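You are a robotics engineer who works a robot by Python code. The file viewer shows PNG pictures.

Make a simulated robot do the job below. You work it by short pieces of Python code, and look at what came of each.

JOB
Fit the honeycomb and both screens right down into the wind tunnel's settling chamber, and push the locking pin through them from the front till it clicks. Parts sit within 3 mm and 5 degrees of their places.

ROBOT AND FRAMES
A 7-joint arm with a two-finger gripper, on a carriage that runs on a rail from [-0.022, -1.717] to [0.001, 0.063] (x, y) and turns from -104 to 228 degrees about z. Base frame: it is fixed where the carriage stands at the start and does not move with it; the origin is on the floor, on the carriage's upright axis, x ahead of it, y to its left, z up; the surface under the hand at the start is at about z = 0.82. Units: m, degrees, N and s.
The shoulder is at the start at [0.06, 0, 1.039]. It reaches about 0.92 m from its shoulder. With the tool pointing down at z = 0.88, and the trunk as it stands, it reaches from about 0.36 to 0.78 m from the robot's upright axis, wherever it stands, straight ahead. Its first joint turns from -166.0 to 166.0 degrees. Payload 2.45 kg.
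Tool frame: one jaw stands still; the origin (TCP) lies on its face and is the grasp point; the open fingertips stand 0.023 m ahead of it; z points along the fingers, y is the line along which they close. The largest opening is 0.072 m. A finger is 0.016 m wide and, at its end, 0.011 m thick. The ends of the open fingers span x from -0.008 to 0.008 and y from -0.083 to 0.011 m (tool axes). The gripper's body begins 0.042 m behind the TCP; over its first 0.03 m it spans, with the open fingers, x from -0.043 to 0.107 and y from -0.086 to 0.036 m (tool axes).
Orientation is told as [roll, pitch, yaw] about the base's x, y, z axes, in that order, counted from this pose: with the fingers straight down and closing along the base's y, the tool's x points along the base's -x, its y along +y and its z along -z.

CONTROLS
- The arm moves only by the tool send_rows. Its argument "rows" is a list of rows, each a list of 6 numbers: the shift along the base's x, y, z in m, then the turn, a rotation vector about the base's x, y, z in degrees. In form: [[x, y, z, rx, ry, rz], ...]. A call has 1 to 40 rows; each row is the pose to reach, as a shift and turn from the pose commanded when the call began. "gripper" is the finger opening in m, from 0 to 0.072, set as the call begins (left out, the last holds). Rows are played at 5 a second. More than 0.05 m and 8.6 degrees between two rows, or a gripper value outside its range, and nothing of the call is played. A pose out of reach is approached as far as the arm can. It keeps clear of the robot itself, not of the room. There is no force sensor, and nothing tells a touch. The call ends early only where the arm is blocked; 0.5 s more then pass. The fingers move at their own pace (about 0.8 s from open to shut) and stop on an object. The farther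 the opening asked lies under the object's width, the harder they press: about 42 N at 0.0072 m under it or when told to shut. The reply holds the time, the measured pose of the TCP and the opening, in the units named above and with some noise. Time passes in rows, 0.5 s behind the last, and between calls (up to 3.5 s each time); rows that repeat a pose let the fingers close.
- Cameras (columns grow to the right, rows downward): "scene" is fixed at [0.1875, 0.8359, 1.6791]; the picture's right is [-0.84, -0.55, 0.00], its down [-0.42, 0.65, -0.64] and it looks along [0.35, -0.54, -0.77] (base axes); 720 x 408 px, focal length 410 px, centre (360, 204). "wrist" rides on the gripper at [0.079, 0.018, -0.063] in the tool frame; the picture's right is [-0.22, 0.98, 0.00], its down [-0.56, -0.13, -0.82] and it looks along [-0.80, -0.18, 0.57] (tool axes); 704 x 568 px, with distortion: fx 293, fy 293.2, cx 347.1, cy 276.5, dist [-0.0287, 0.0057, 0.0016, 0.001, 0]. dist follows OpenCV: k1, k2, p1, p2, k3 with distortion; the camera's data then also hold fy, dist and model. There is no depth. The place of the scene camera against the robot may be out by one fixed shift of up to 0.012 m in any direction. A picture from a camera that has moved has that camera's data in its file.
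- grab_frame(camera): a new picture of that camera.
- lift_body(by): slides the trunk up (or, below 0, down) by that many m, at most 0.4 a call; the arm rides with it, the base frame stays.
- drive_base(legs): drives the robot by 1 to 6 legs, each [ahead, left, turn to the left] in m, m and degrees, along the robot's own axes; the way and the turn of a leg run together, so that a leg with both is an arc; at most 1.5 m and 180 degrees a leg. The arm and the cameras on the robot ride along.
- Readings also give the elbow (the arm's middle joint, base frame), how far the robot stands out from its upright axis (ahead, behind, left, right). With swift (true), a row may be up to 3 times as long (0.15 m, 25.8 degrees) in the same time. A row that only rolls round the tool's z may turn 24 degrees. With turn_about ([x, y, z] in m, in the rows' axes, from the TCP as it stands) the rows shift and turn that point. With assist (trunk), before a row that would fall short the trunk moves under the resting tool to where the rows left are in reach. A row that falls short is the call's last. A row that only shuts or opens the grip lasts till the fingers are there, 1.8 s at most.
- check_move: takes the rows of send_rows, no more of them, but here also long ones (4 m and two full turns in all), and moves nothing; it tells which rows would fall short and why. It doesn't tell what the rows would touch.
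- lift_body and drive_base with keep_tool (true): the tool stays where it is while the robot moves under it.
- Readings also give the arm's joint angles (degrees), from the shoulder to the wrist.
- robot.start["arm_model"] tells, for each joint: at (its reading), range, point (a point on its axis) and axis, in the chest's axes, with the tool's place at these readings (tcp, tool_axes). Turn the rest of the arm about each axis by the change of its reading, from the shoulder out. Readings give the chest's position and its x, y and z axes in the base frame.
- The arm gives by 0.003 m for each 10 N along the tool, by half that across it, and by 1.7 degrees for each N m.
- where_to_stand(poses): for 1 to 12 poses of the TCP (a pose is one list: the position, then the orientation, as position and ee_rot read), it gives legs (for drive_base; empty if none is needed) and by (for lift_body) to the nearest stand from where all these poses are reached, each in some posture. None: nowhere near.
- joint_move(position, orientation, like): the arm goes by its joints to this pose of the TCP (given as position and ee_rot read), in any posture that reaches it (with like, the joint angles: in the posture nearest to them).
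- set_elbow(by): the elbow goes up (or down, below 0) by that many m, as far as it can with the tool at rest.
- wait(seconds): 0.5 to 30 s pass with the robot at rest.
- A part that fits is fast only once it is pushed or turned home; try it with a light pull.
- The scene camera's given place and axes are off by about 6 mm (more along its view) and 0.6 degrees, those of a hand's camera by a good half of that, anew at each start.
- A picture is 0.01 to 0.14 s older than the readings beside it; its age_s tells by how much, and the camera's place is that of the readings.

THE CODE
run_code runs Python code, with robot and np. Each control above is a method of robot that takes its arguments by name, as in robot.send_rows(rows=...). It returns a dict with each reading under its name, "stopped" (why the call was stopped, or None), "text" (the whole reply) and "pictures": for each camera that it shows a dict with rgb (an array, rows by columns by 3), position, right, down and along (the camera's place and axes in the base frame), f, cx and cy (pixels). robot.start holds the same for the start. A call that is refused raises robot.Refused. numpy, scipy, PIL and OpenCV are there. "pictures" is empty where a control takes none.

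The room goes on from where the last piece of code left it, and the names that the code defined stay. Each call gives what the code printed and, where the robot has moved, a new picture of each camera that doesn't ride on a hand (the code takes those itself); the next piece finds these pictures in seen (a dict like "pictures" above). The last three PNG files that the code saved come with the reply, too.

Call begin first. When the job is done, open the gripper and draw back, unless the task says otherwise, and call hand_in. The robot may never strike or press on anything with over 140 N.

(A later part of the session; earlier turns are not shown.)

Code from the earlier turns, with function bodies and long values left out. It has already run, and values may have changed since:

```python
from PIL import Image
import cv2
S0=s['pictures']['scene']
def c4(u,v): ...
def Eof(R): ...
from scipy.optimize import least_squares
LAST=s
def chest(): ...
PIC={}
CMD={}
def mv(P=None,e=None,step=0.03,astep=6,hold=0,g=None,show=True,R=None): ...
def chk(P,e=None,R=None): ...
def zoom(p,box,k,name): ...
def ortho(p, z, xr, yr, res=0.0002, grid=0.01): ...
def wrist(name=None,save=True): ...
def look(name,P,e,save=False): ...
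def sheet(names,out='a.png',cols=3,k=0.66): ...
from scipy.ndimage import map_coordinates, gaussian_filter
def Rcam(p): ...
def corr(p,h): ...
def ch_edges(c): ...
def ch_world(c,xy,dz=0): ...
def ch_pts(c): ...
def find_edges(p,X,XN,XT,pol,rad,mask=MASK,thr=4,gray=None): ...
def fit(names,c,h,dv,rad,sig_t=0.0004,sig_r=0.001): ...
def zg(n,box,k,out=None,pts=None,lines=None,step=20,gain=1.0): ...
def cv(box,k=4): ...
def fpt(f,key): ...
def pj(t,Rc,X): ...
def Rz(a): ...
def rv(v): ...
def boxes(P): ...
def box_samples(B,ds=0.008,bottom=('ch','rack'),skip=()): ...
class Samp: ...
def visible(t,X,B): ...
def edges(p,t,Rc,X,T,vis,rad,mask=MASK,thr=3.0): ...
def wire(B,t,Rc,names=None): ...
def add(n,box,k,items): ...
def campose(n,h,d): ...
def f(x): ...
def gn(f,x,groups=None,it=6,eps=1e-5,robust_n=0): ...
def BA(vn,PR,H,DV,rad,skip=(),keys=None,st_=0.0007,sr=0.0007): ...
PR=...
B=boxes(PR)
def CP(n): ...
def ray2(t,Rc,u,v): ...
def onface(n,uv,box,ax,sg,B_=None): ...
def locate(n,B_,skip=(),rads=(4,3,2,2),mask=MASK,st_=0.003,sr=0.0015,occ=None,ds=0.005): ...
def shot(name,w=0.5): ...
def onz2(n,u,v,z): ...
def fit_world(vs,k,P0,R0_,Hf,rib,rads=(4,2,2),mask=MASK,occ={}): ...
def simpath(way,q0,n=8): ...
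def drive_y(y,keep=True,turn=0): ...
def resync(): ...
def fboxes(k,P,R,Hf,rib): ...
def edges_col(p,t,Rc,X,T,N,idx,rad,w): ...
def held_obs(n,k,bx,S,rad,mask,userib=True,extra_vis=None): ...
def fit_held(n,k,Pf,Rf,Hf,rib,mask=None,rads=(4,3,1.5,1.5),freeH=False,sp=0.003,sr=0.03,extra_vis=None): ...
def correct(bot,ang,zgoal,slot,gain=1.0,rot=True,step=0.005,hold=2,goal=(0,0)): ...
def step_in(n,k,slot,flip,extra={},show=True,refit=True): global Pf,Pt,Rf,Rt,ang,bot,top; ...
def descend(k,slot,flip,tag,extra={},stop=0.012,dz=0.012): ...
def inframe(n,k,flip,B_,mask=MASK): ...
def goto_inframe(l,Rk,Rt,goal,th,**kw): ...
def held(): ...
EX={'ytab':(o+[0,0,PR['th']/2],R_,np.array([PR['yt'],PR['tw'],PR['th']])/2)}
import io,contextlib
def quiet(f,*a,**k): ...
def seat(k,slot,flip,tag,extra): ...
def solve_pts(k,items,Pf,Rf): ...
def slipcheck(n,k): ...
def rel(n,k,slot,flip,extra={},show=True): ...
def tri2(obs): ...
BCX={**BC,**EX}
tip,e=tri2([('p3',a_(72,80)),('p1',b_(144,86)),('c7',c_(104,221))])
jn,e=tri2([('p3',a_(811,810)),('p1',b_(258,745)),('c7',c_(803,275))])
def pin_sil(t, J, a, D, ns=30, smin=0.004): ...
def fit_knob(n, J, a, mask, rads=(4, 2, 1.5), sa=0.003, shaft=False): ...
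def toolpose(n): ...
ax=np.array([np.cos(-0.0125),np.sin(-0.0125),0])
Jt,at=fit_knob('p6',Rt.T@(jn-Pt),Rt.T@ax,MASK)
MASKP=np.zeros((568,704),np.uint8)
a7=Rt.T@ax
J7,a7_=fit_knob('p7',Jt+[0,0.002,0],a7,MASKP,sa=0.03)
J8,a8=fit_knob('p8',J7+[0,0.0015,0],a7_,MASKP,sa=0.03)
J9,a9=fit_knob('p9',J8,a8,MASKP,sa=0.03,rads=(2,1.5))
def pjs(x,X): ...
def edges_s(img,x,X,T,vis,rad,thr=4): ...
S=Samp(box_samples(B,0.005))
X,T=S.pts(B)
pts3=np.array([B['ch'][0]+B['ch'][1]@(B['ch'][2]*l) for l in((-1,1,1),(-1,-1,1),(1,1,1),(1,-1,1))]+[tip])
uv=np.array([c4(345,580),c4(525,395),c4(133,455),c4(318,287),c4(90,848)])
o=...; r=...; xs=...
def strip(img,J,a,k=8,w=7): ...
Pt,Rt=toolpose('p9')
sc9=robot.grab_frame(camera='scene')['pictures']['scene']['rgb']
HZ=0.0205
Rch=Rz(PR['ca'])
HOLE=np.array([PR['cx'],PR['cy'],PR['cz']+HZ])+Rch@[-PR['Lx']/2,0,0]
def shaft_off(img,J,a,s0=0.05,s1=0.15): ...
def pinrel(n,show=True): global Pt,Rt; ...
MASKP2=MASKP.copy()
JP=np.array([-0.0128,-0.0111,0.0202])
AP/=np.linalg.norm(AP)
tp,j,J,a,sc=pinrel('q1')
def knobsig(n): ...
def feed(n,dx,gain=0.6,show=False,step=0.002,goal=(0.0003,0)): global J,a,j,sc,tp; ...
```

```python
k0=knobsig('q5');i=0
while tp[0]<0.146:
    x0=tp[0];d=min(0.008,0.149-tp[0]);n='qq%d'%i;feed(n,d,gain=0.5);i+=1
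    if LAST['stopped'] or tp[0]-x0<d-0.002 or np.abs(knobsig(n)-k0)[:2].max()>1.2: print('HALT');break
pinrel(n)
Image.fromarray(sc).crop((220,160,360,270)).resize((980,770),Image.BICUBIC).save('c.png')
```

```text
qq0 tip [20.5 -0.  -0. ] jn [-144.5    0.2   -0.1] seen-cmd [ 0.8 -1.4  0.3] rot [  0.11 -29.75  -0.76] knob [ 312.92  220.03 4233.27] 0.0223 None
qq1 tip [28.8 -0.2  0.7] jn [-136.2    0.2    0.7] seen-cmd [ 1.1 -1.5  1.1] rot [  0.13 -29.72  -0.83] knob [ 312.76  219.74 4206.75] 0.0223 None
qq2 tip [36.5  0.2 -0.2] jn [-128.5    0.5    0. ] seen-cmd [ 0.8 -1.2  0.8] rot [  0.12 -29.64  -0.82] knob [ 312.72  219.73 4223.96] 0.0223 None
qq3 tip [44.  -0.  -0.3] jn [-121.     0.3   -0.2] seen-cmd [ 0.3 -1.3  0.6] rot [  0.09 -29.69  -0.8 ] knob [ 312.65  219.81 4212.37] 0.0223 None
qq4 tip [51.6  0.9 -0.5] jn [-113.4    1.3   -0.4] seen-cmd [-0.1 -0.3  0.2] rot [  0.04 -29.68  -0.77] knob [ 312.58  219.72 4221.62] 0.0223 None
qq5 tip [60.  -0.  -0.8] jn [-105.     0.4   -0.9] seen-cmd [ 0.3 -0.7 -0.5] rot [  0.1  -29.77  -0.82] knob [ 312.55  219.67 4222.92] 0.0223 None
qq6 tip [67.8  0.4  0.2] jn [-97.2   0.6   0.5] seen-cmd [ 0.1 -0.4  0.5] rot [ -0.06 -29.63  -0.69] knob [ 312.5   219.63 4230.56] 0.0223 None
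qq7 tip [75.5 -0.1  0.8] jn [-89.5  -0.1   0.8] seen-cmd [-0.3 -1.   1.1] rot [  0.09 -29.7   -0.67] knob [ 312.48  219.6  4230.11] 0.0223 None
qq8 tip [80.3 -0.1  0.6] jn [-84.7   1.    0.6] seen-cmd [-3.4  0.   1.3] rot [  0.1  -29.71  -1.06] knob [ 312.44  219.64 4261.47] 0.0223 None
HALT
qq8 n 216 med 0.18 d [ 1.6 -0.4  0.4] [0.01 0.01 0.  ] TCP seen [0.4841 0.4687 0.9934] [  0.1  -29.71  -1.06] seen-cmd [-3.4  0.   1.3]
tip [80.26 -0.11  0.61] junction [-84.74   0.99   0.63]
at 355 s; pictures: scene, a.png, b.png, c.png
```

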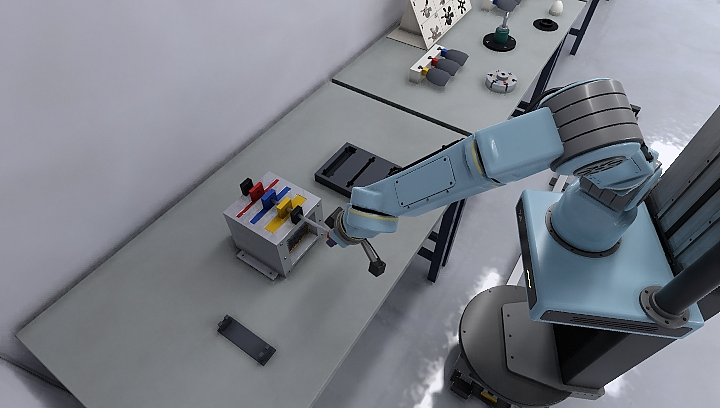

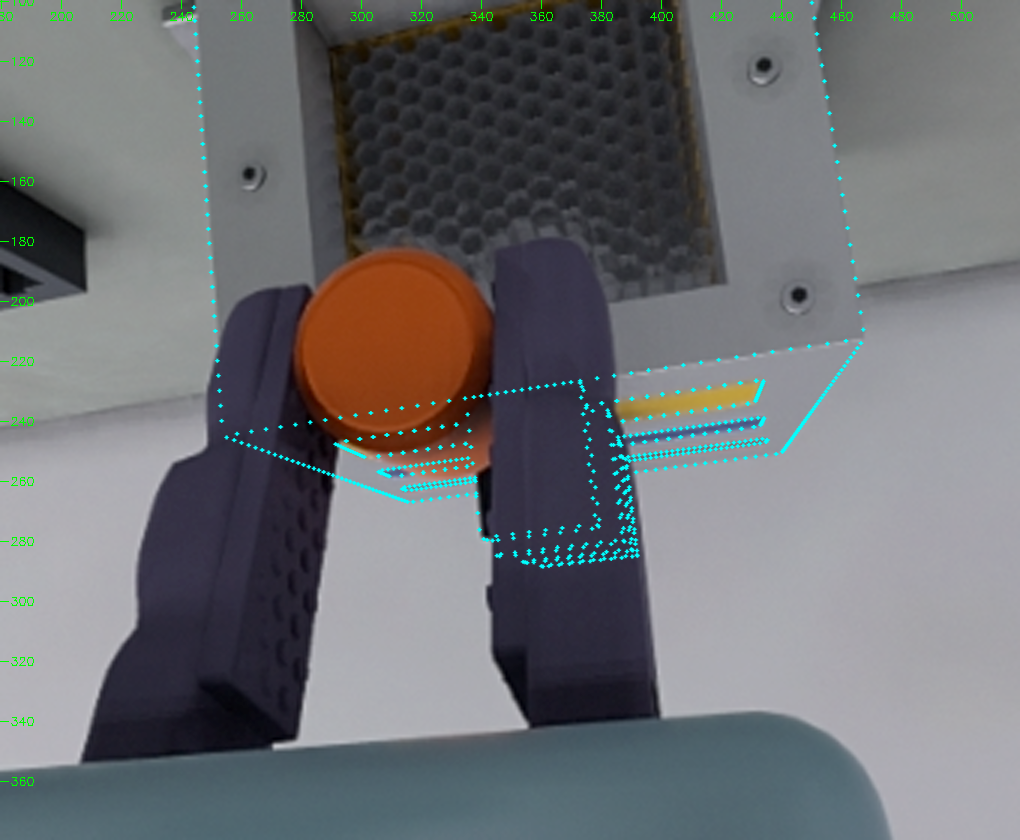

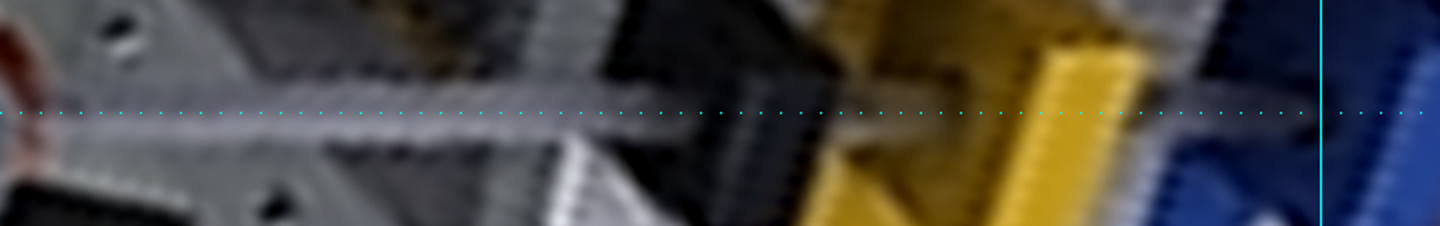

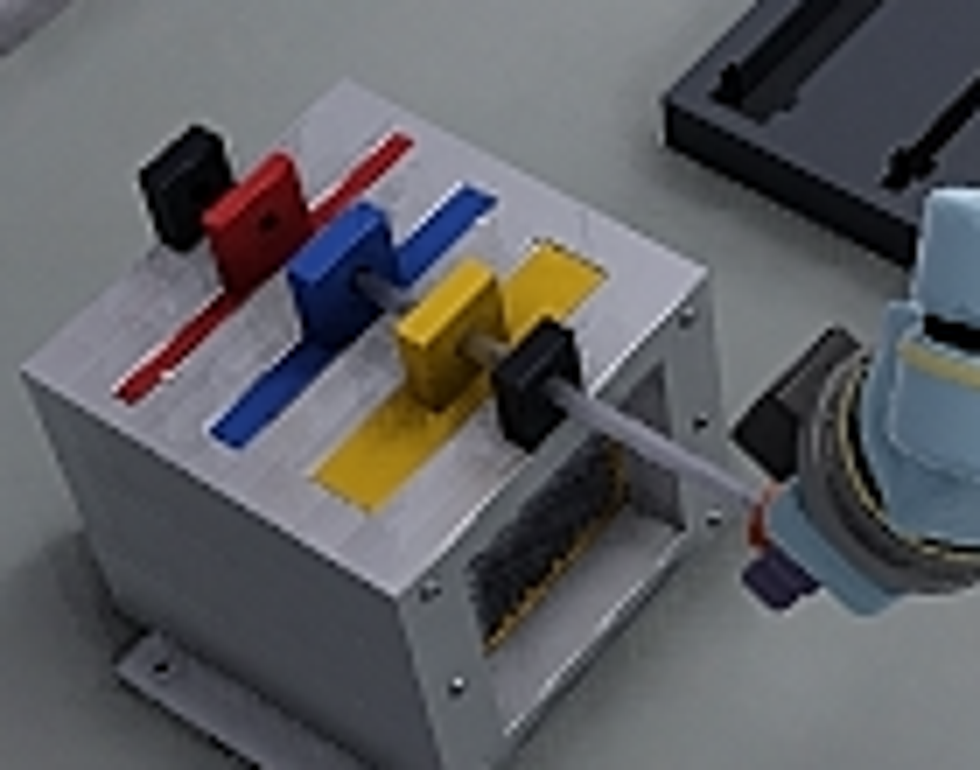

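```python
feed('q6',-0.0065,gain=0)
# sideways place of each seated tab, from the top view
def fit_tabs(n):
    for nm in('ytab','btab','rtab'):
        o,R_,hs=EX[nm];x=np.zeros(3);S=Samp(box_samples({nm:EX[nm]},0.002))
        for rad in(2,1.5):
            bx={nm:(o+R_@x,R_,hs)};X,T=S.pts(bx);ob=edges(PIC[n],*CP(n),X,T,visible(CP(n)[0],X,{**BCX,**bx}),rad)
            x,r,sd=gn(lambda x:np.r_[((pj(*CP(n),S.pts({nm:(o+R_@x,R_,hs)})[0][ob[:,0].astype(int)])-ob[:,1:3])*ob[:,3:5]).sum(1)/0.4,x/[0.001,0.001,0.0003]],x,it=2,robust_n=len(ob))
        print(n,nm,(x*1000).round(2),len(ob))
fit_tabs('p0')
zg('p0',(200,90,440,290),5,'a.png',gain=1.2)
zg('p4',(140,320,230,365),12,'b.png',gain=1.6,step=10,pts=pj(*CP('p4'),np.array([HOLE+Rch@[PR['Lx']/2+PR[s_+'x']-t_/2,0.0045*np.cos(p_),0.0045*np.sin(p_)] for s_,t_ in(('s1',0.012),('s0',0.008)) for p_ in np.linspace(0,6.28,17)])));
```

```text
q6 tip [77.9 -0.1  0.7] jn [-87.1  -0.5   0.3] seen-cmd [ 0.6 -1.7  0.9] rot [  0.11 -29.85  -0.57] knob [ 312.47  219.59 4241.03] 0.0223 None
p0 ytab [-0.07  0.67  0.03] 45
p0 btab [0.32 0.47 0.14] 52
p0 rtab [ 0.47 -0.17 -0.1 ] 85
at 357 s; pictures: scene, a.png, b.png
```

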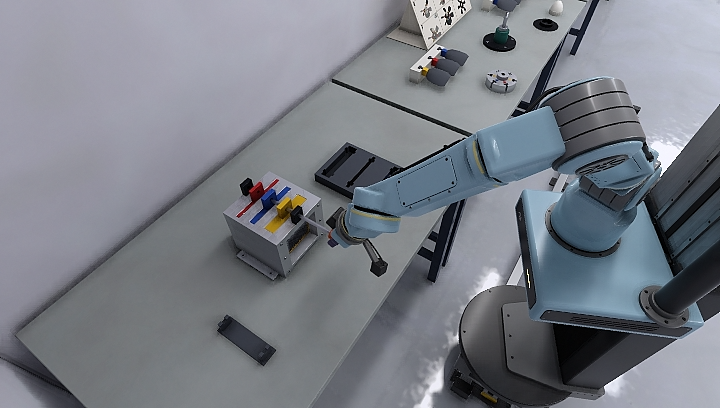

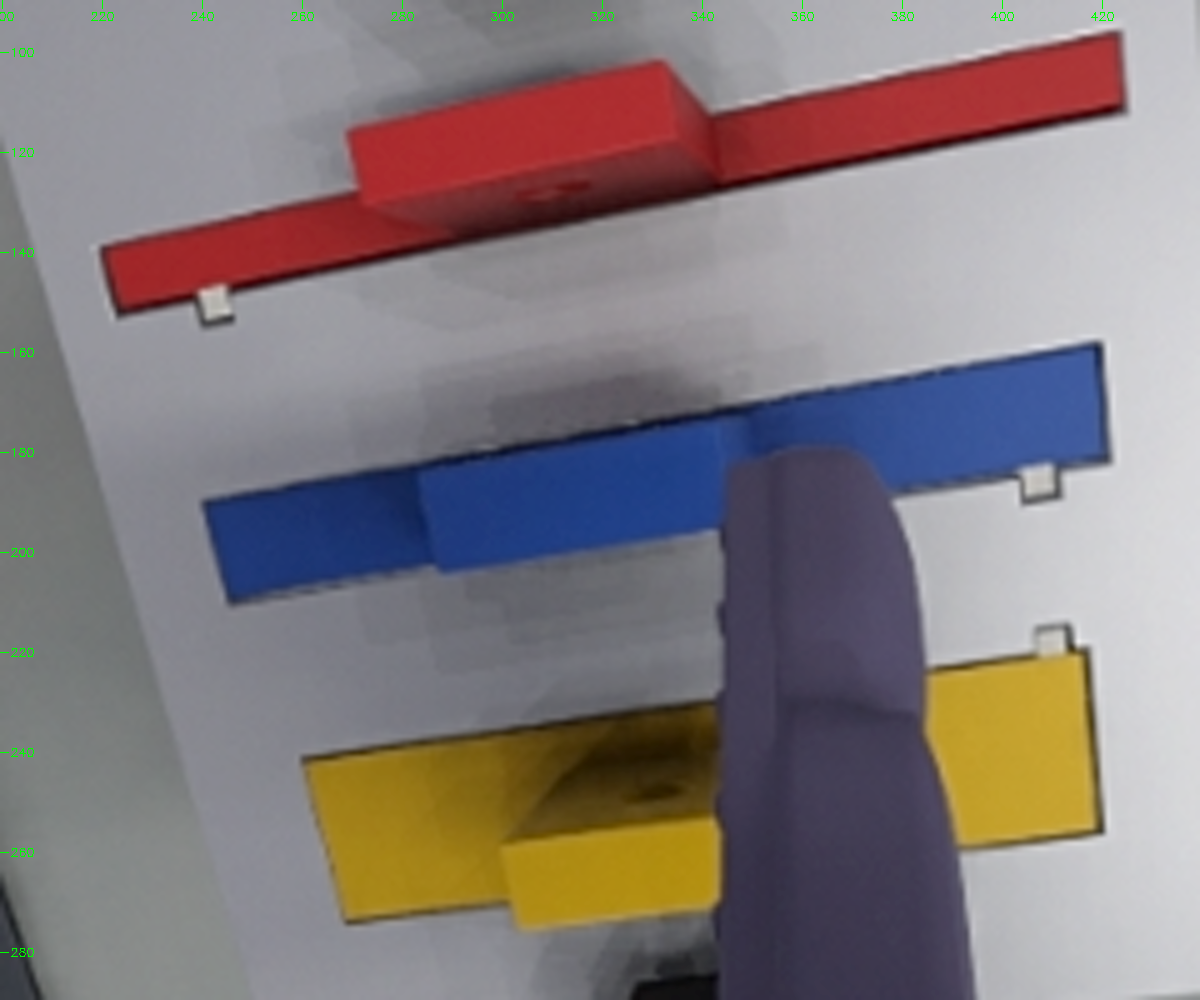

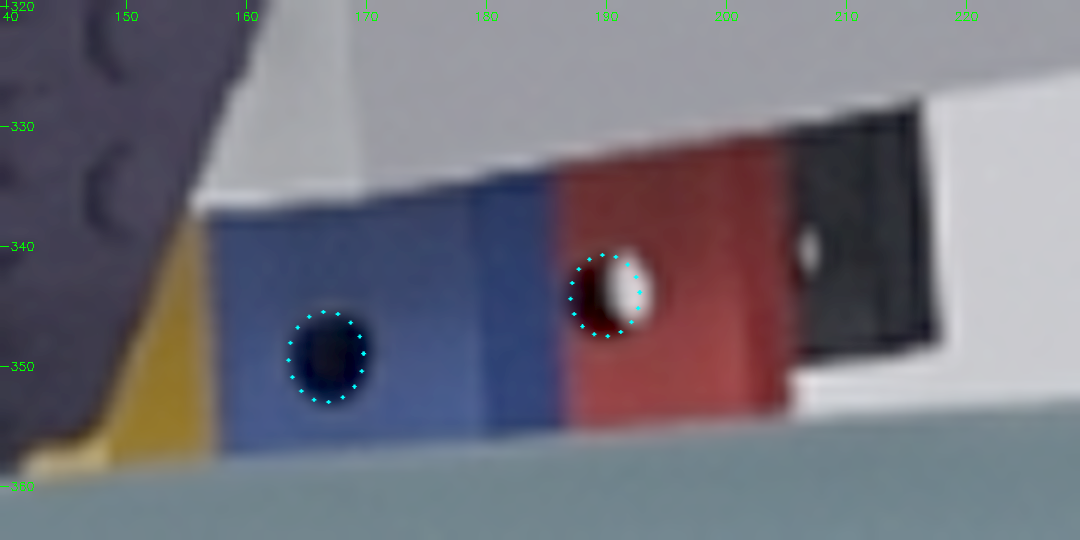

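```python
mv(CMD['P']+Rch@[-0.002,0.0008,-0.0008],hold=1,show=False)
feed('q7',0.002,gain=0)
feed('q8',0.004,gain=0,step=0.001,show=True)
```

```text
q7 tip [75.9 -0.3  0.7] jn [-89.1   0.5   0.4] seen-cmd [-1.3 -1.4  1.8] rot [  0.06 -29.82  -0.91] knob [ 312.45  219.6  4237.89] 0.0223 None
q8 tip [78.5 -0.2  0.7] jn [-86.5   0.9   0.9] seen-cmd [-2.7 -0.9  2.4] rot [ -0.02 -29.64  -0.98] knob [ 312.47  219.61 4246.03] 0.0223 None
at 360 s; pictures: scene, a.png, b.png
```

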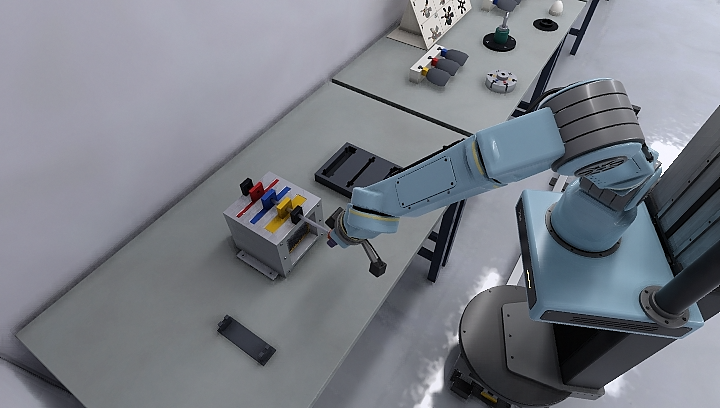

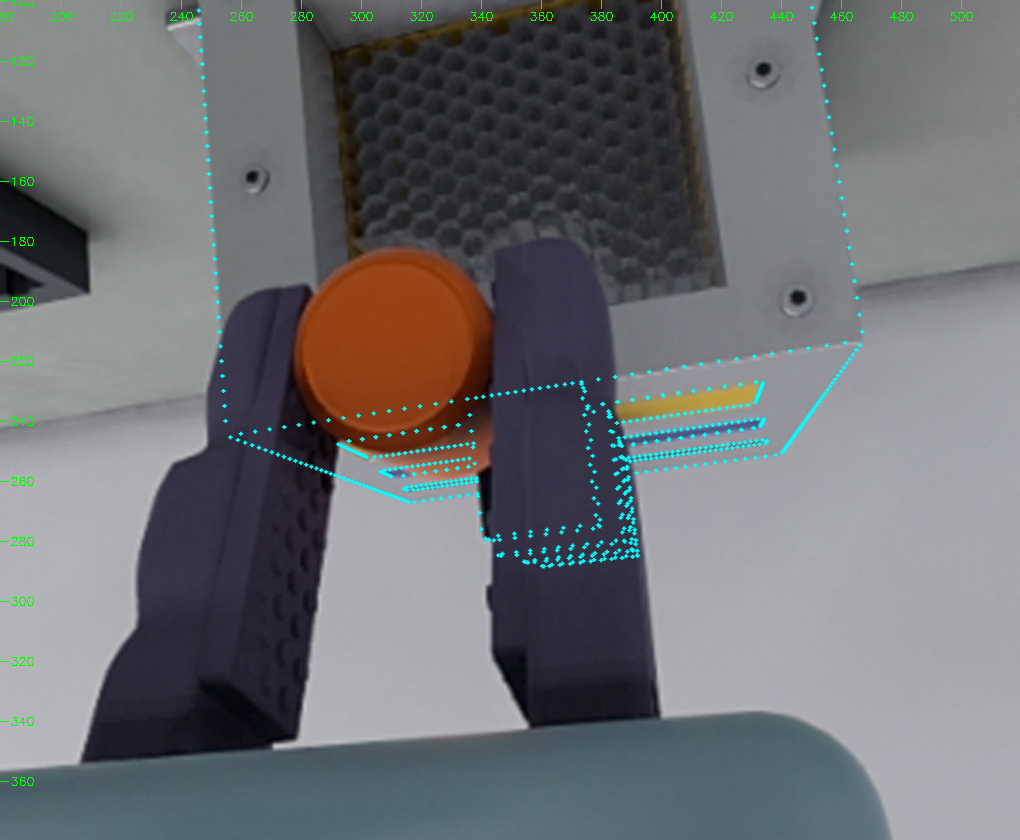

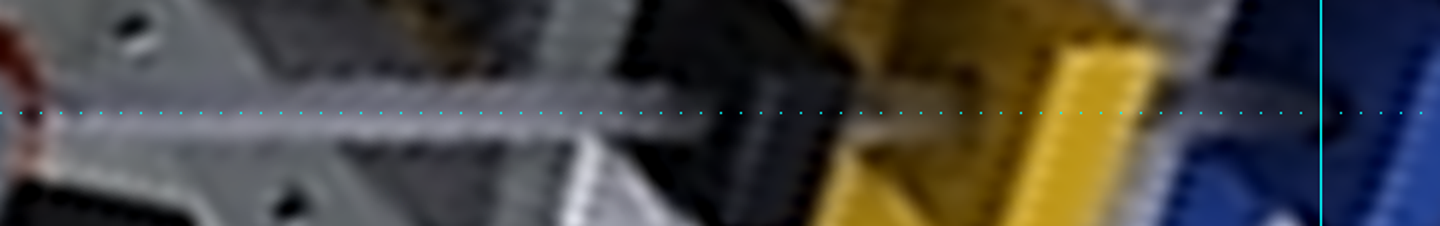

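```python
feed('q9',-0.006,gain=0)
feed('q10',-0.005,gain=0)
feed('q11',-0.005,gain=0)
print(LAST['joint angles'])
Image.fromarray(sc).crop((250,175,330,240)).resize((960,780),Image.BICUBIC).save('c.png')
```

```text
q9 tip [77.4 -0.1  0.5] jn [-87.6   0.9  -0.6] seen-cmd [ 2.2 -0.9  0.7] rot [  0.11 -30.1   -1.05] knob [ 312.48  219.66 4249.58] 0.0223 None
q10 tip [70.6 -0.1  0.6] jn [-94.4   0.4  -0.3] seen-cmd [ 0.4 -1.5  1. ] rot [  0.01 -30.03  -0.81] knob [ 312.49  219.63 4216.41] 0.0223 None
q11 tip [65.2  0.5 -0.4] jn [-99.8   0.9  -0.6] seen-cmd [ 0.  -1.   0.8] rot [  0.09 -29.8   -0.82] knob [ 312.49  219.71 4224.86] 0.0223 None
[-50.9, 43.3, -37.6, 105.7, 0.8, 20.8, 41.1]
at 365 s; pictures: scene, c.png
```

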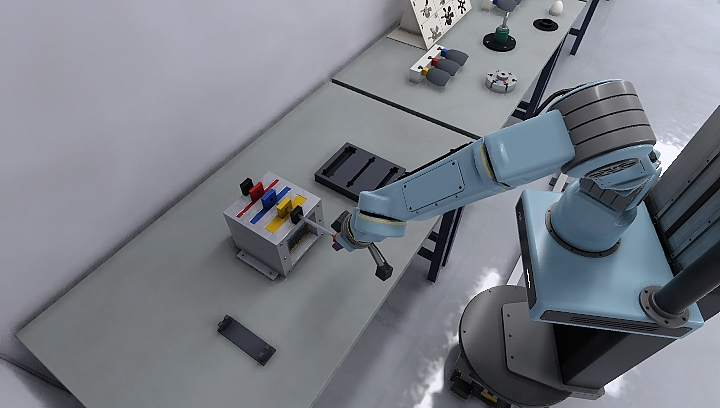

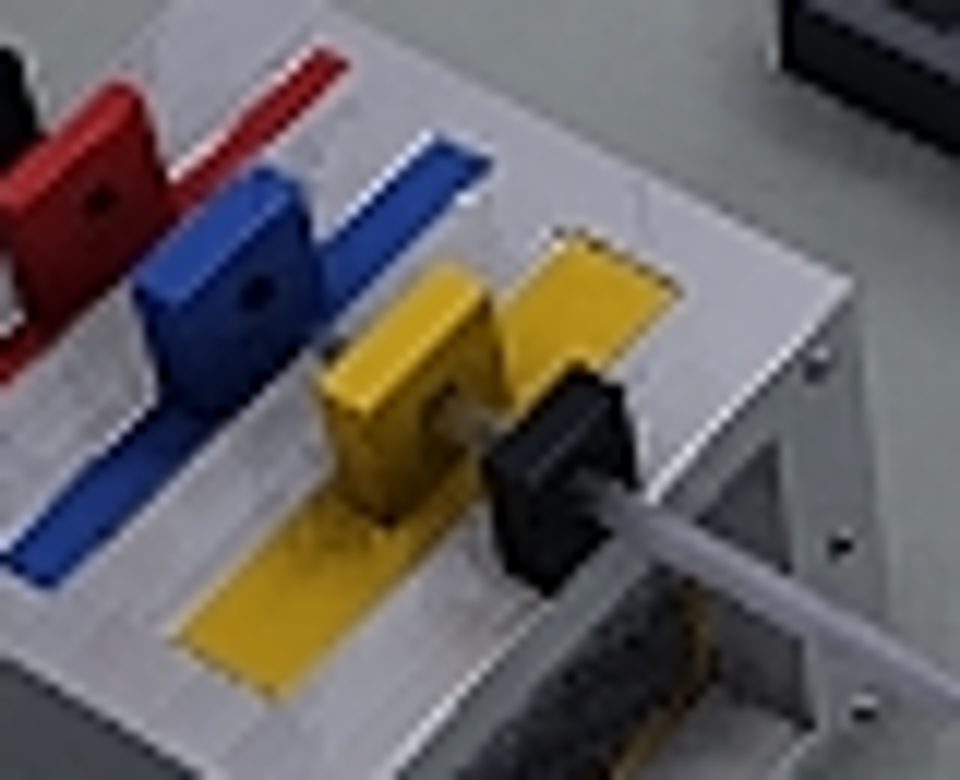

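```python
feed('q12',0.002,gain=1.0,goal=(-0.00015,0.00065))
feed('q13',0.004,gain=0.5,goal=(-0.00015,0.00065))
k0=knobsig('q13')
for i in range(7):
    n='qr%d'%i;feed(n,0.004,gain=0,show=True)
    if LAST['stopped'] or (Pt-CMD['P'])[0]<-0.0055 or np.abs(knobsig(n)-k0)[:2].max()>1.5: print('HALT');break
Image.fromarray(sc).crop((240,170,330,240)).resize((990,770),Image.BICUBIC).save('c.png')
```

```text
q12 tip [66.7  0.2  0.1] jn [-98.3   0.6   0.2] seen-cmd [-0.5 -0.2  0.4] rot [  0.12 -29.67  -0.85] knob [ 312.48  219.6  4229.12] 0.0223 None
q13 tip [71.3 -0.5  0.6] jn [-93.7  -0.7   0.7] seen-cmd [ 0.  -1.3  0.6] rot [  0.13 -29.71  -0.6 ] knob [ 312.47  219.52 4217.61] 0.0223 None
qr0 tip [74.9 -0.4  0.5] jn [-90.1   0.    0.7] seen-cmd [-0.3 -0.5  0.7] rot [  0.18 -29.64  -0.87] knob [ 312.49  219.57 4220.46] 0.0223 None
qr1 tip [78.2 -0.5  0.7] jn [-86.8  -0.4   1. ] seen-cmd [-1.  -0.9  0.9] rot [  0.04 -29.61  -0.69] knob [ 312.5   219.58 4234.29] 0.0223 None
qr2 tip [79.8 -0.5  0.7] jn [-85.2  -0.6   1.1] seen-cmd [-3.4 -1.   1.1] rot [  0.06 -29.55  -0.64] knob [ 312.48  219.54 4239.  ] 0.0223 None
qr3 tip [83.2 -0.7  0.6] jn [-81.8  -0.1   1.5] seen-cmd [-3.9 -0.5  1.5] rot [  0.11 -29.41  -0.87] knob [ 312.45  219.56 4260.43] 0.0223 None
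qr4 tip [87.4 -0.6  0.7] jn [-77.5   0.3   1.6] seen-cmd [-3.6 -0.1  1.6] rot [ -0.01 -29.4   -0.92] knob [ 312.4   219.54 4289.52] 0.0223 None
qr5 tip [92.1 -0.7  0.6] jn [-72.9   0.    0.9] seen-cmd [-3.1 -0.4  0.9] rot [  0.06 -29.62  -0.91] knob [ 312.31  219.46 4274.92] 0.0223 None
qr6 tip [95.9 -0.7  0.4] jn [-69.1   0.1   1.3] seen-cmd [-3.2 -0.3  1.3] rot [  0.19 -29.41  -1.01] knob [ 312.27  219.44 4280.51] 0.0223 None
at 376 s; pictures: scene, a.png, b.png, c.png
```

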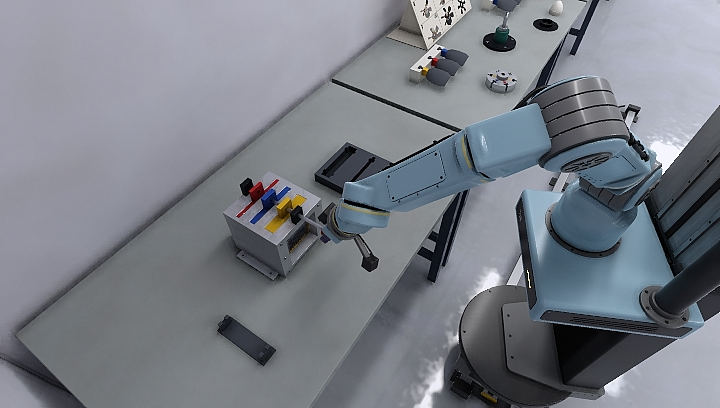

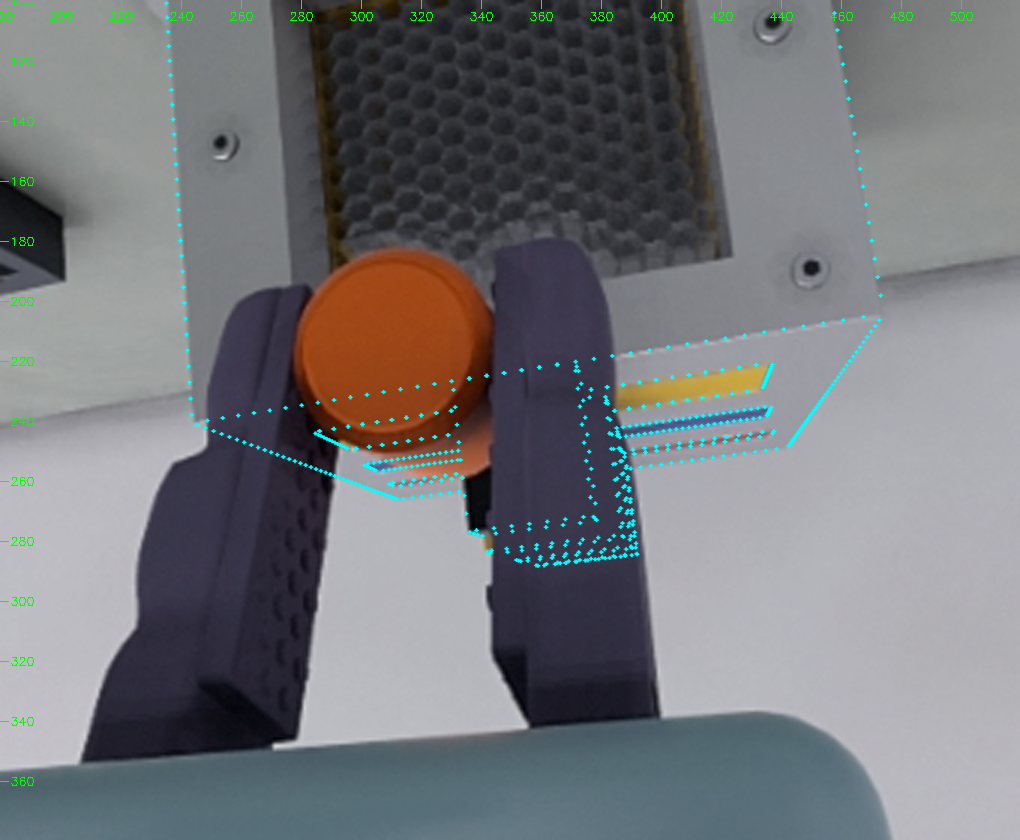

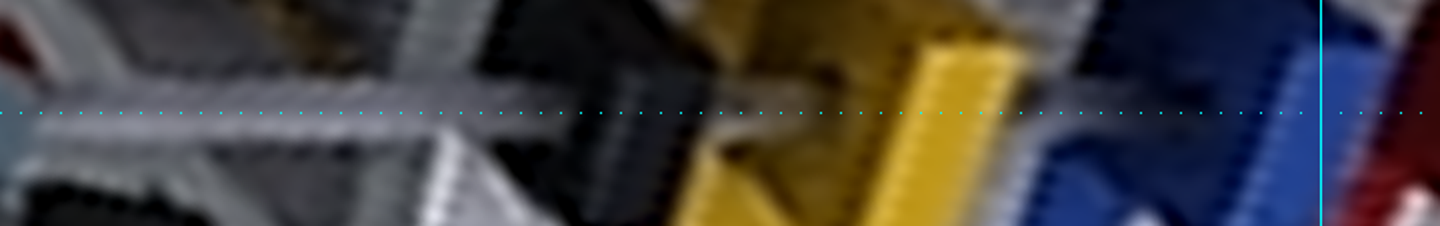

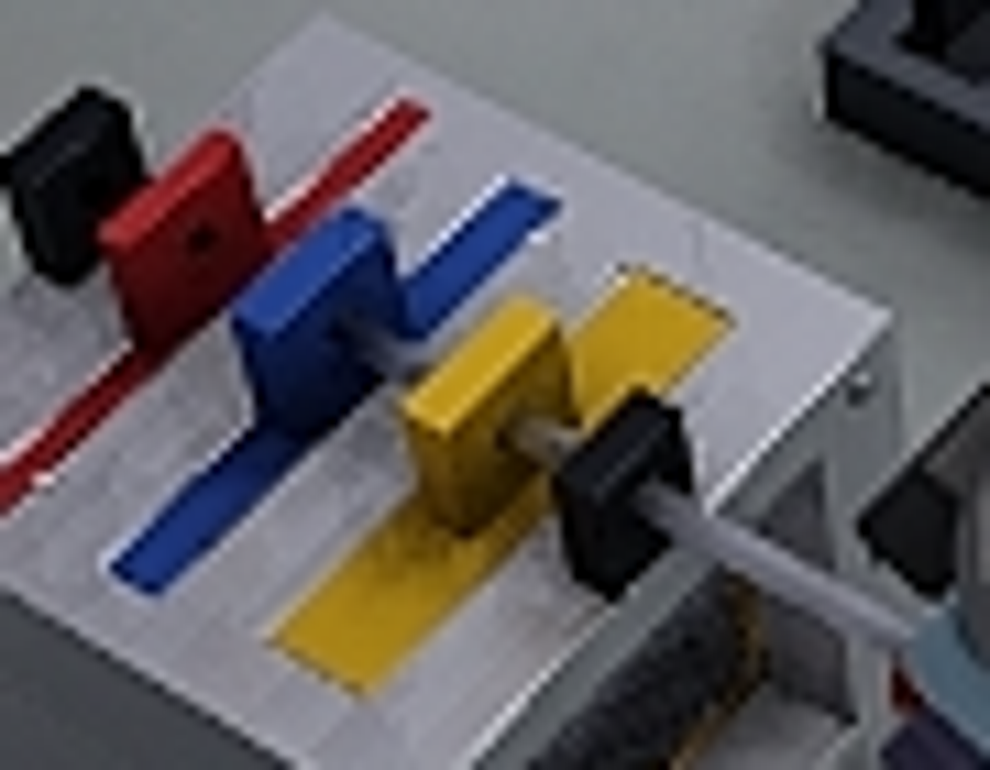

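```python
mv(CMD['P']+[0,0,-0.0005],show=False)
i=0
while j[0]<-0.009:
    n='qs%d'%i;i+=1;feed(n,min(0.005,-0.007-j[0]),gain=0,show=True)
    if LAST['stopped'] or (Pt-CMD['P'])[0]<-0.006 or np.abs(knobsig(n)-k0)[:2].max()>2.0: print('HALT');break
Image.fromarray(sc).crop((230,165,330,240)).resize((1000,750),Image.BICUBIC).save('c.png')
```

```text
qs0 tip [100.   -0.8   0.6] jn [-65.    0.4   0.9] seen-cmd [-4.1  0.1  1.4] rot [ -0.01 -29.61  -1.04] knob [ 312.08  219.33 4315.4 ] 0.0223 None
qs1 tip [105.3  -0.7   0.4] jn [-59.7   0.    1.2] seen-cmd [-3.8 -0.4  1.7] rot [  0.09 -29.44  -0.94] knob [ 312.07  219.24 4308.64] 0.0223 None
qs2 tip [110.3  -0.6   0.4] jn [-54.7   0.1   1.3] seen-cmd [-3.8 -0.2  1.8] rot [ -0.07 -29.42  -0.86] knob [ 311.93  219.12 4331.45] 0.0223 None
qs3 tip [115.1  -0.7   0.4] jn [-49.9  -0.1   1.1] seen-cmd [-4.1 -0.5  1.6] rot [  0.08 -29.46  -0.87] knob [ 311.95  219.34 4318.71] 0.0223 None
qs4 tip [120.   -0.7   0.3] jn [-45.    0.3   1.2] seen-cmd [-4.  -0.   1.8] rot [  0.01 -29.38  -0.98] knob [ 311.92  219.49 4320.77] 0.0223 None
qs5 tip [125.2  -0.7   0.1] jn [-39.8   0.1   1.3] seen-cmd [-3.8 -0.2  1.8] rot [  0.03 -29.32  -0.95] knob [ 311.99  219.7  4311.17] 0.0223 None
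qs6 tip [129.5  -0.7   0.1] jn [-35.4  -0.1   1.1] seen-cmd [-4.5 -0.5  1.6] rot [  0.08 -29.38  -0.88] knob [ 312.05  219.96 4313.51] 0.0223 None
qs7 tip [134.2  -0.8   0.2] jn [-30.8   0.2   0.7] seen-cmd [-4.9 -0.2  1.2] rot [  0.04 -29.53  -0.98] knob [ 312.3   220.36 4303.56] 0.0223 None
qs8 tip [140.1  -0.9   0. ] jn [-24.9   0.4   0.8] seen-cmd [-4.   0.1  1.3] rot [  0.08 -29.45  -1.12] knob [ 312.65  221.06 4322.59] 0.0223 None
qs9 tip [144.6  -0.7  -0.1] jn [-20.4  -0.    0.9] seen-cmd [-4.5 -0.4  1.5] rot [  0.06 -29.36  -0.88] knob [ 313.27  221.88 4326.87] 0.0223 None
HALT
at 391 s; pictures: scene, a.png, b.png, c.png
```

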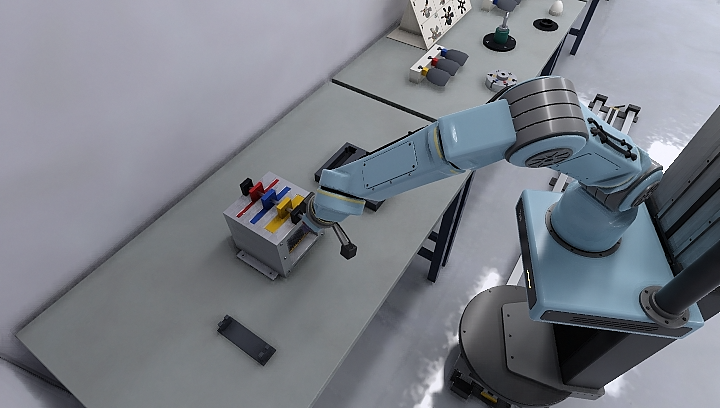

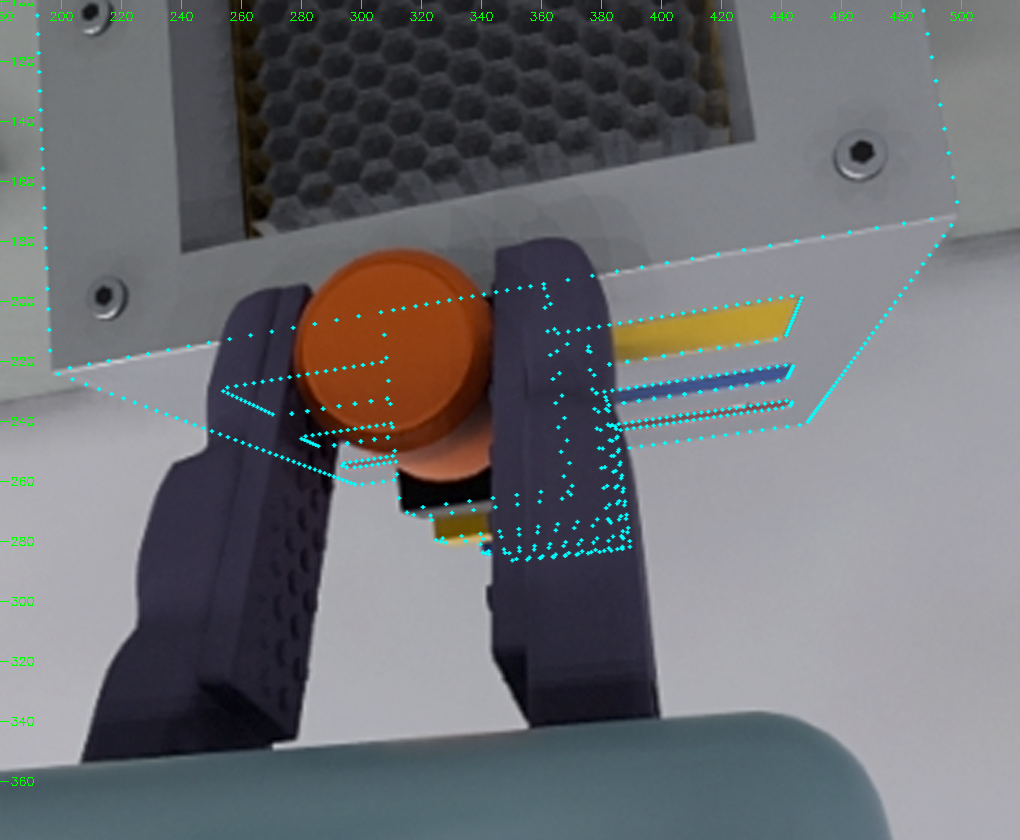

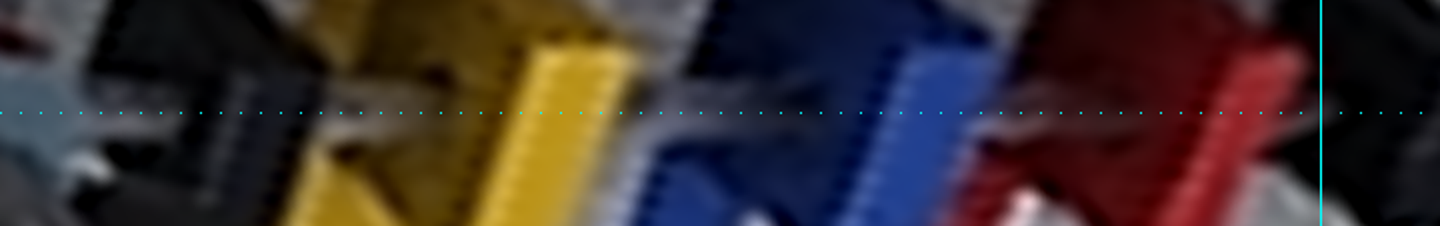

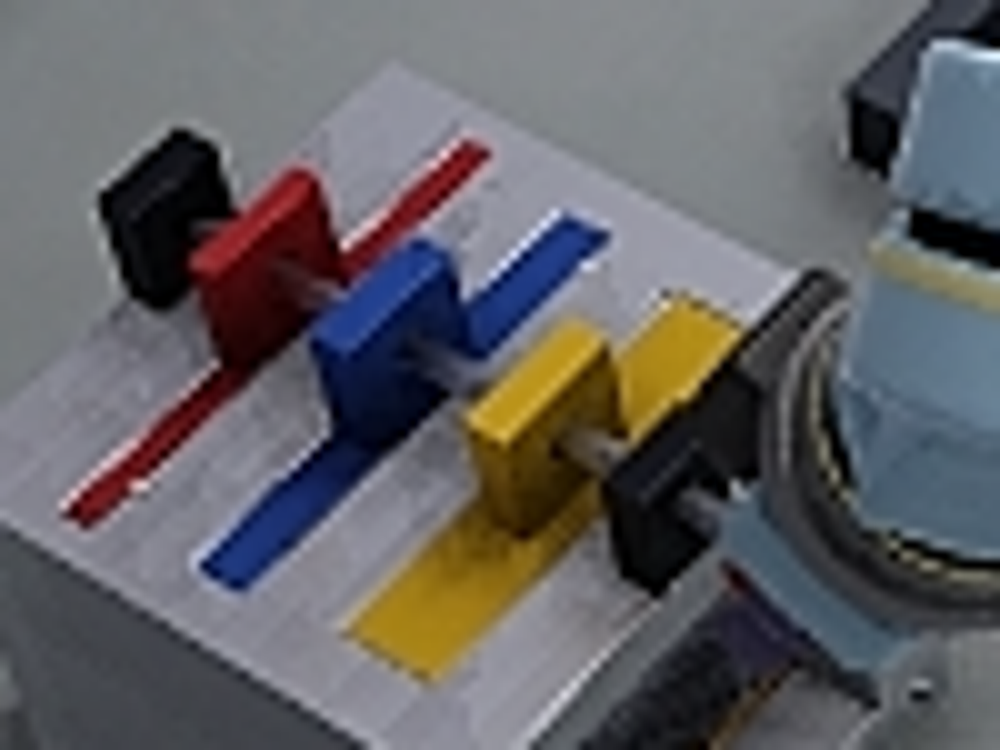

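```python
def knobsig(n):
    # centre and radius of the knob's rear face outline
    g=PIC[n]['rgb'].astype(np.float32);c=gaussian_filter((g[...,0]-g[...,2])/(g.sum(2)+30),0.7);P_=[]
    for ph in np.radians(np.r_[np.arange(120,300,10)]):
        rr=np.arange(26,42,0.25);u=311+rr*np.cos(ph);v=216+rr*np.sin(ph);pr=map_coordinates(c,[v,u],order=1);jj=np.argmin(np.gradient(pr));P_.append((u[jj],v[jj]))
    P_=np.array(P_);r=least_squares(lambda x:np.hypot(P_[:,0]-x[0],P_[:,1]-x[1])-x[2],[311,216,33],loss='soft_l1',f_scale=0.3);return r.x.round(2)
print(knobsig('q5'),knobsig('qr3'),knobsig('qs9'));k0=knobsig('qs9')
i=0
while j[0]<0.001 and i<12:
    n='qt%d'%i;i+=1;feed(n,0.003,gain=0,show=True,step=0.0015)
    if LAST['stopped'] or (Pt-CMD['P'])[0]<-0.0075 or np.abs(knobsig(n)-k0).max()>1.5: print('HALT');break
Image.fromarray(sc).crop((230,165,330,240)).resize((1000,750),Image.BICUBIC).save('c.png')
```

```text
[311.69 218.5   35.  ] [312.07 218.44  35.25] [311.84 218.31  35.11]
qt0 tip [147.3  -0.9  -0.2] jn [-17.7   0.1   0.9] seen-cmd [-4.8 -0.2  1.5] rot [  0.14 -29.33  -1.06] knob [311.91 218.43  35.12] 0.0223 None
qt1 tip [150.3  -0.7  -0.2] jn [-14.7  -0.2   0.9] seen-cmd [-4.8 -0.6  1.4] rot [  0.18 -29.34  -0.89] knob [312.2  218.57  35.39] 0.0223 None
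qt2 tip [153.5  -0.7  -0.2] jn [-11.5  -0.1   0.9] seen-cmd [-4.6 -0.5  1.4] rot [  0.14 -29.34  -0.9 ] knob [311.84 218.49  35.14] 0.0223 None
qt3 tip [156.6  -0.9  -0.2] jn [-8.3  0.   0.8] seen-cmd [-4.4 -0.3  1.3] rot [  0.15 -29.36  -1.03] knob [311.92 218.49  35.21] 0.0223 None
qt4 tip [158.8  -1.1  -0.2] jn [-6.2  0.2  0.7] seen-cmd [-5.2 -0.1  1.3] rot [  0.14 -29.39  -1.17] knob [311.63 218.1   34.81] 0.0223 None
qt5 tip [161.8  -0.8  -0.2] jn [-3.2 -0.1  0.7] seen-cmd [-5.3 -0.5  1.2] rot [  0.12 -29.4   -0.92] knob [312.15 218.59  35.13] 0.0223 None
qt6 tip [164.3  -0.7  -0.3] jn [-0.7 -0.2  0.6] seen-cmd [-5.8 -0.6  1.1] rot [  0.09 -29.42  -0.84] knob [312.82 218.52  35.35] 0.0223 None
qt7 tip [164.3  -1.1  -0.4] jn [-0.7 -0.1  0.6] seen-cmd [-8.8 -0.4  1.2] rot [  0.17 -29.37  -1.08] knob [311.96 218.41  35.11] 0.0223 None
HALT
at 400 s; pictures: scene, a.png, b.png, c.png
```

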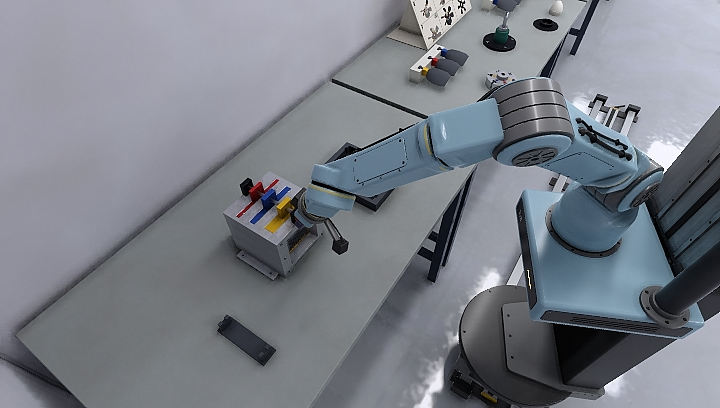

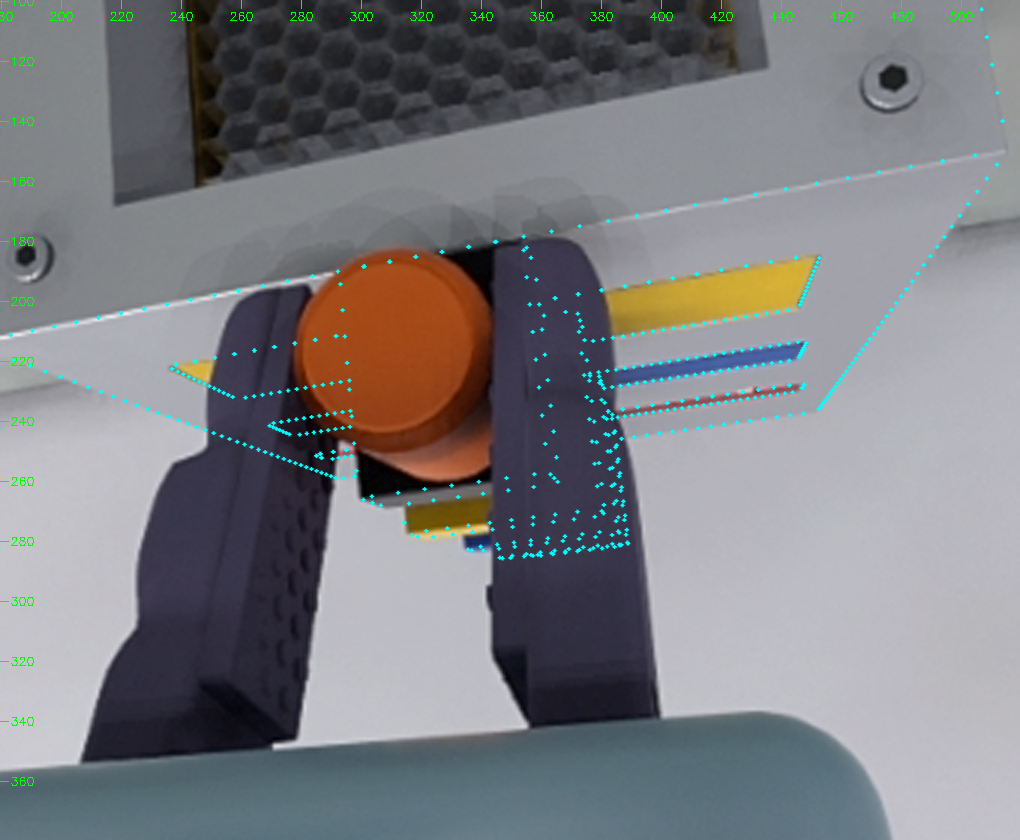

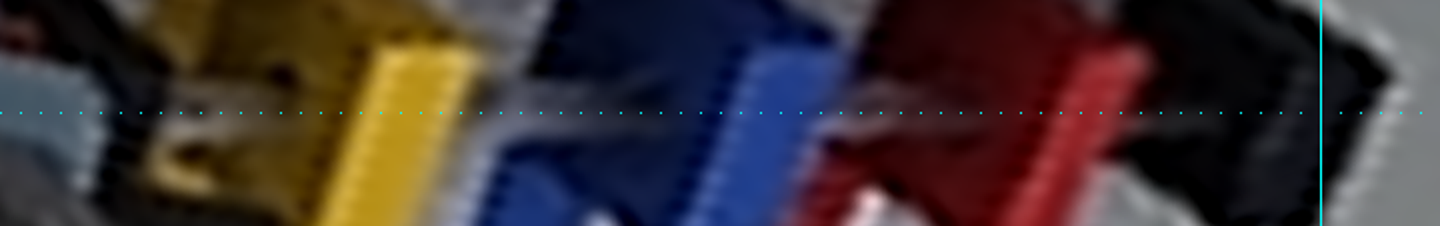

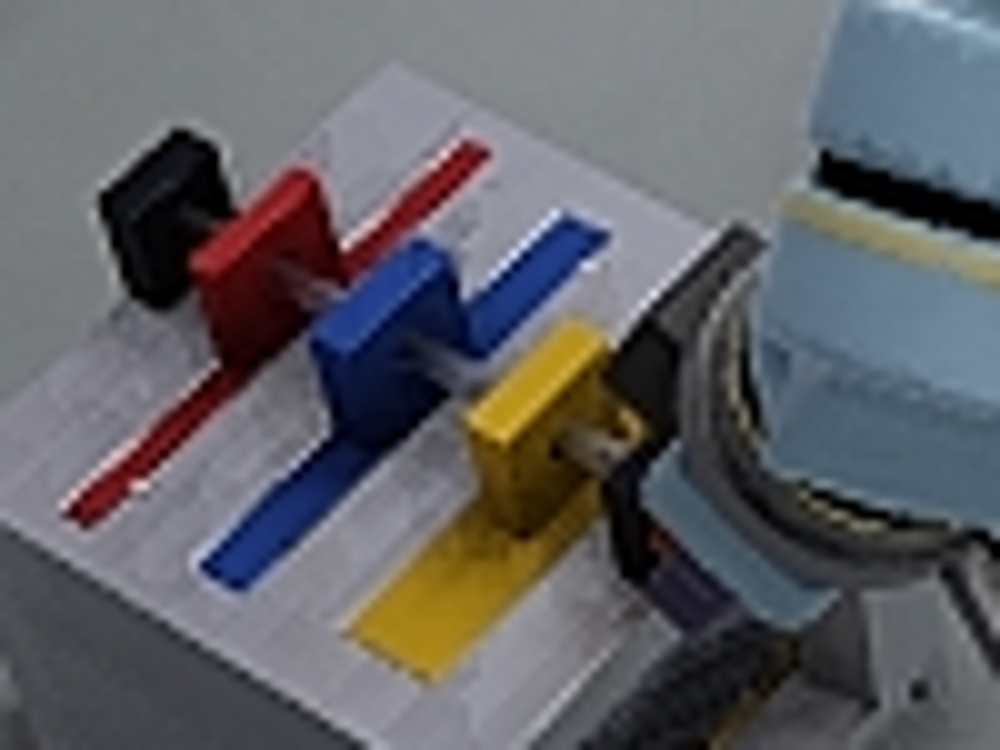

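```python
feed('u0',-0.008,gain=0,step=0.002)
for i in range(3):
    feed('u%d'%(i+1),-0.002,gain=0,step=0.001)
    if j[0]<-0.002: print('it slides');break
```

```text
u0 tip [164.2  -0.6   0. ] jn [-0.8 -0.3  0.3] seen-cmd [-0.9 -0.8  0.8] rot [  0.08 -29.63  -0.76] knob [312.55 218.65  35.41] 0.0223 None
u1 tip [164.2  -0.2   0.3] jn [-0.8 -0.7  0. ] seen-cmd [ 0.9 -1.3  0.4] rot [  0.14 -29.82  -0.53] knob [311.48 218.25  34.75] 0.0223 None
u2 tip [164.2  -0.1   0.4] jn [-0.8 -0.8  0. ] seen-cmd [ 2.9 -1.5  0.4] rot [  0.18 -29.84  -0.49] knob [312.63 218.64  35.49] 0.0223 None
u3 tip [161.7  -0.1   0.4] jn [-3.3 -0.7  0.2] seen-cmd [ 2.5 -1.3  0.6] rot [  0.07 -29.8   -0.46] knob [312.81 218.54  35.34] 0.0223 None
it slides
at 406 s; pictures: scene
```

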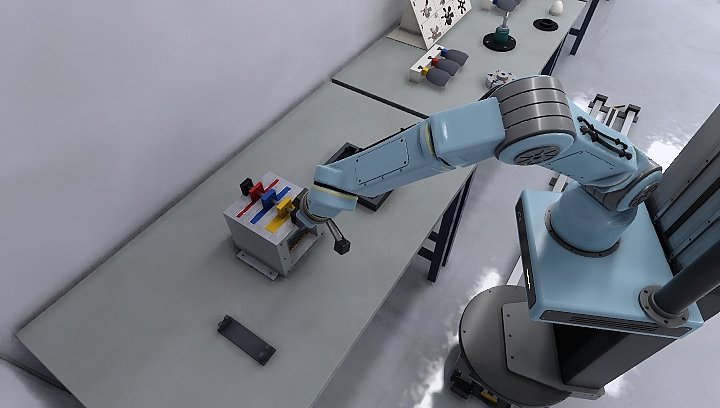

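```python
feed('v0',0.010,gain=0,step=0.002)
feed('v1',0.003,gain=0,step=0.0015)
for i in range(5):
    n='v%d'%(i+2);x0=j[0];feed(n,0.0015,gain=0,step=0.0015,show=True)
    if LAST['stopped'] or (Pt-CMD['P'])[0]<-0.0135 or np.abs(knobsig(n)-k0).max()>1.8 or j[0]>0.0003: print('HALT');break
```

```text
v0 tip [164.3  -0.9  -0.2] jn [-0.7 -0.1  0.5] seen-cmd [-4.8 -0.4  1.1] rot [  0.08 -29.47  -0.98] knob [312.47 218.62  35.38] 0.0223 None
v1 tip [164.3  -1.2  -0.4] jn [-0.7  0.2  0.7] seen-cmd [-7.7  0.   1.3] rot [ -0.01 -29.33  -1.12] knob [312.49 218.31  35.12] 0.0223 None
v2 tip [164.4  -1.3  -0.6] jn [-0.6  0.3  0.7] seen-cmd [-9.1  0.1  1.3] rot [  0.   -29.27  -1.18] knob [312.27 218.58  35.41] 0.0223 None
v3 tip [164.3  -1.6  -0.9] jn [-0.7  0.4  0.7] seen-cmd [-10.6   0.2   1.3] rot [  0.04 -29.15  -1.32] knob [311.66 218.28  34.85] 0.0224 None
v4 tip [164.3  -1.5  -1.4] jn [-0.7  0.4  0.6] seen-cmd [-12.1   0.3   1.3] rot [ -0.02 -29.01  -1.29] knob [311.77 218.2   34.97] 0.0226 None
v5 tip [164.4  -1.9  -2. ] jn [-0.5  0.4  0.6] seen-cmd [-13.4   0.3   1.4] rot [  0.04 -28.8   -1.43] knob [312.17 218.34  35.46] 0.0226 None
v6 tip [165.3  -1.9  -2.9] jn [0.3 0.6 0.5] seen-cmd [-14.    0.5   1.3] rot [  0.02 -28.52  -1.5 ] knob [311.36 217.63  35.8 ] 0.0226 None
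HALT
at 414 s; pictures: scene, a.png, b.png
```

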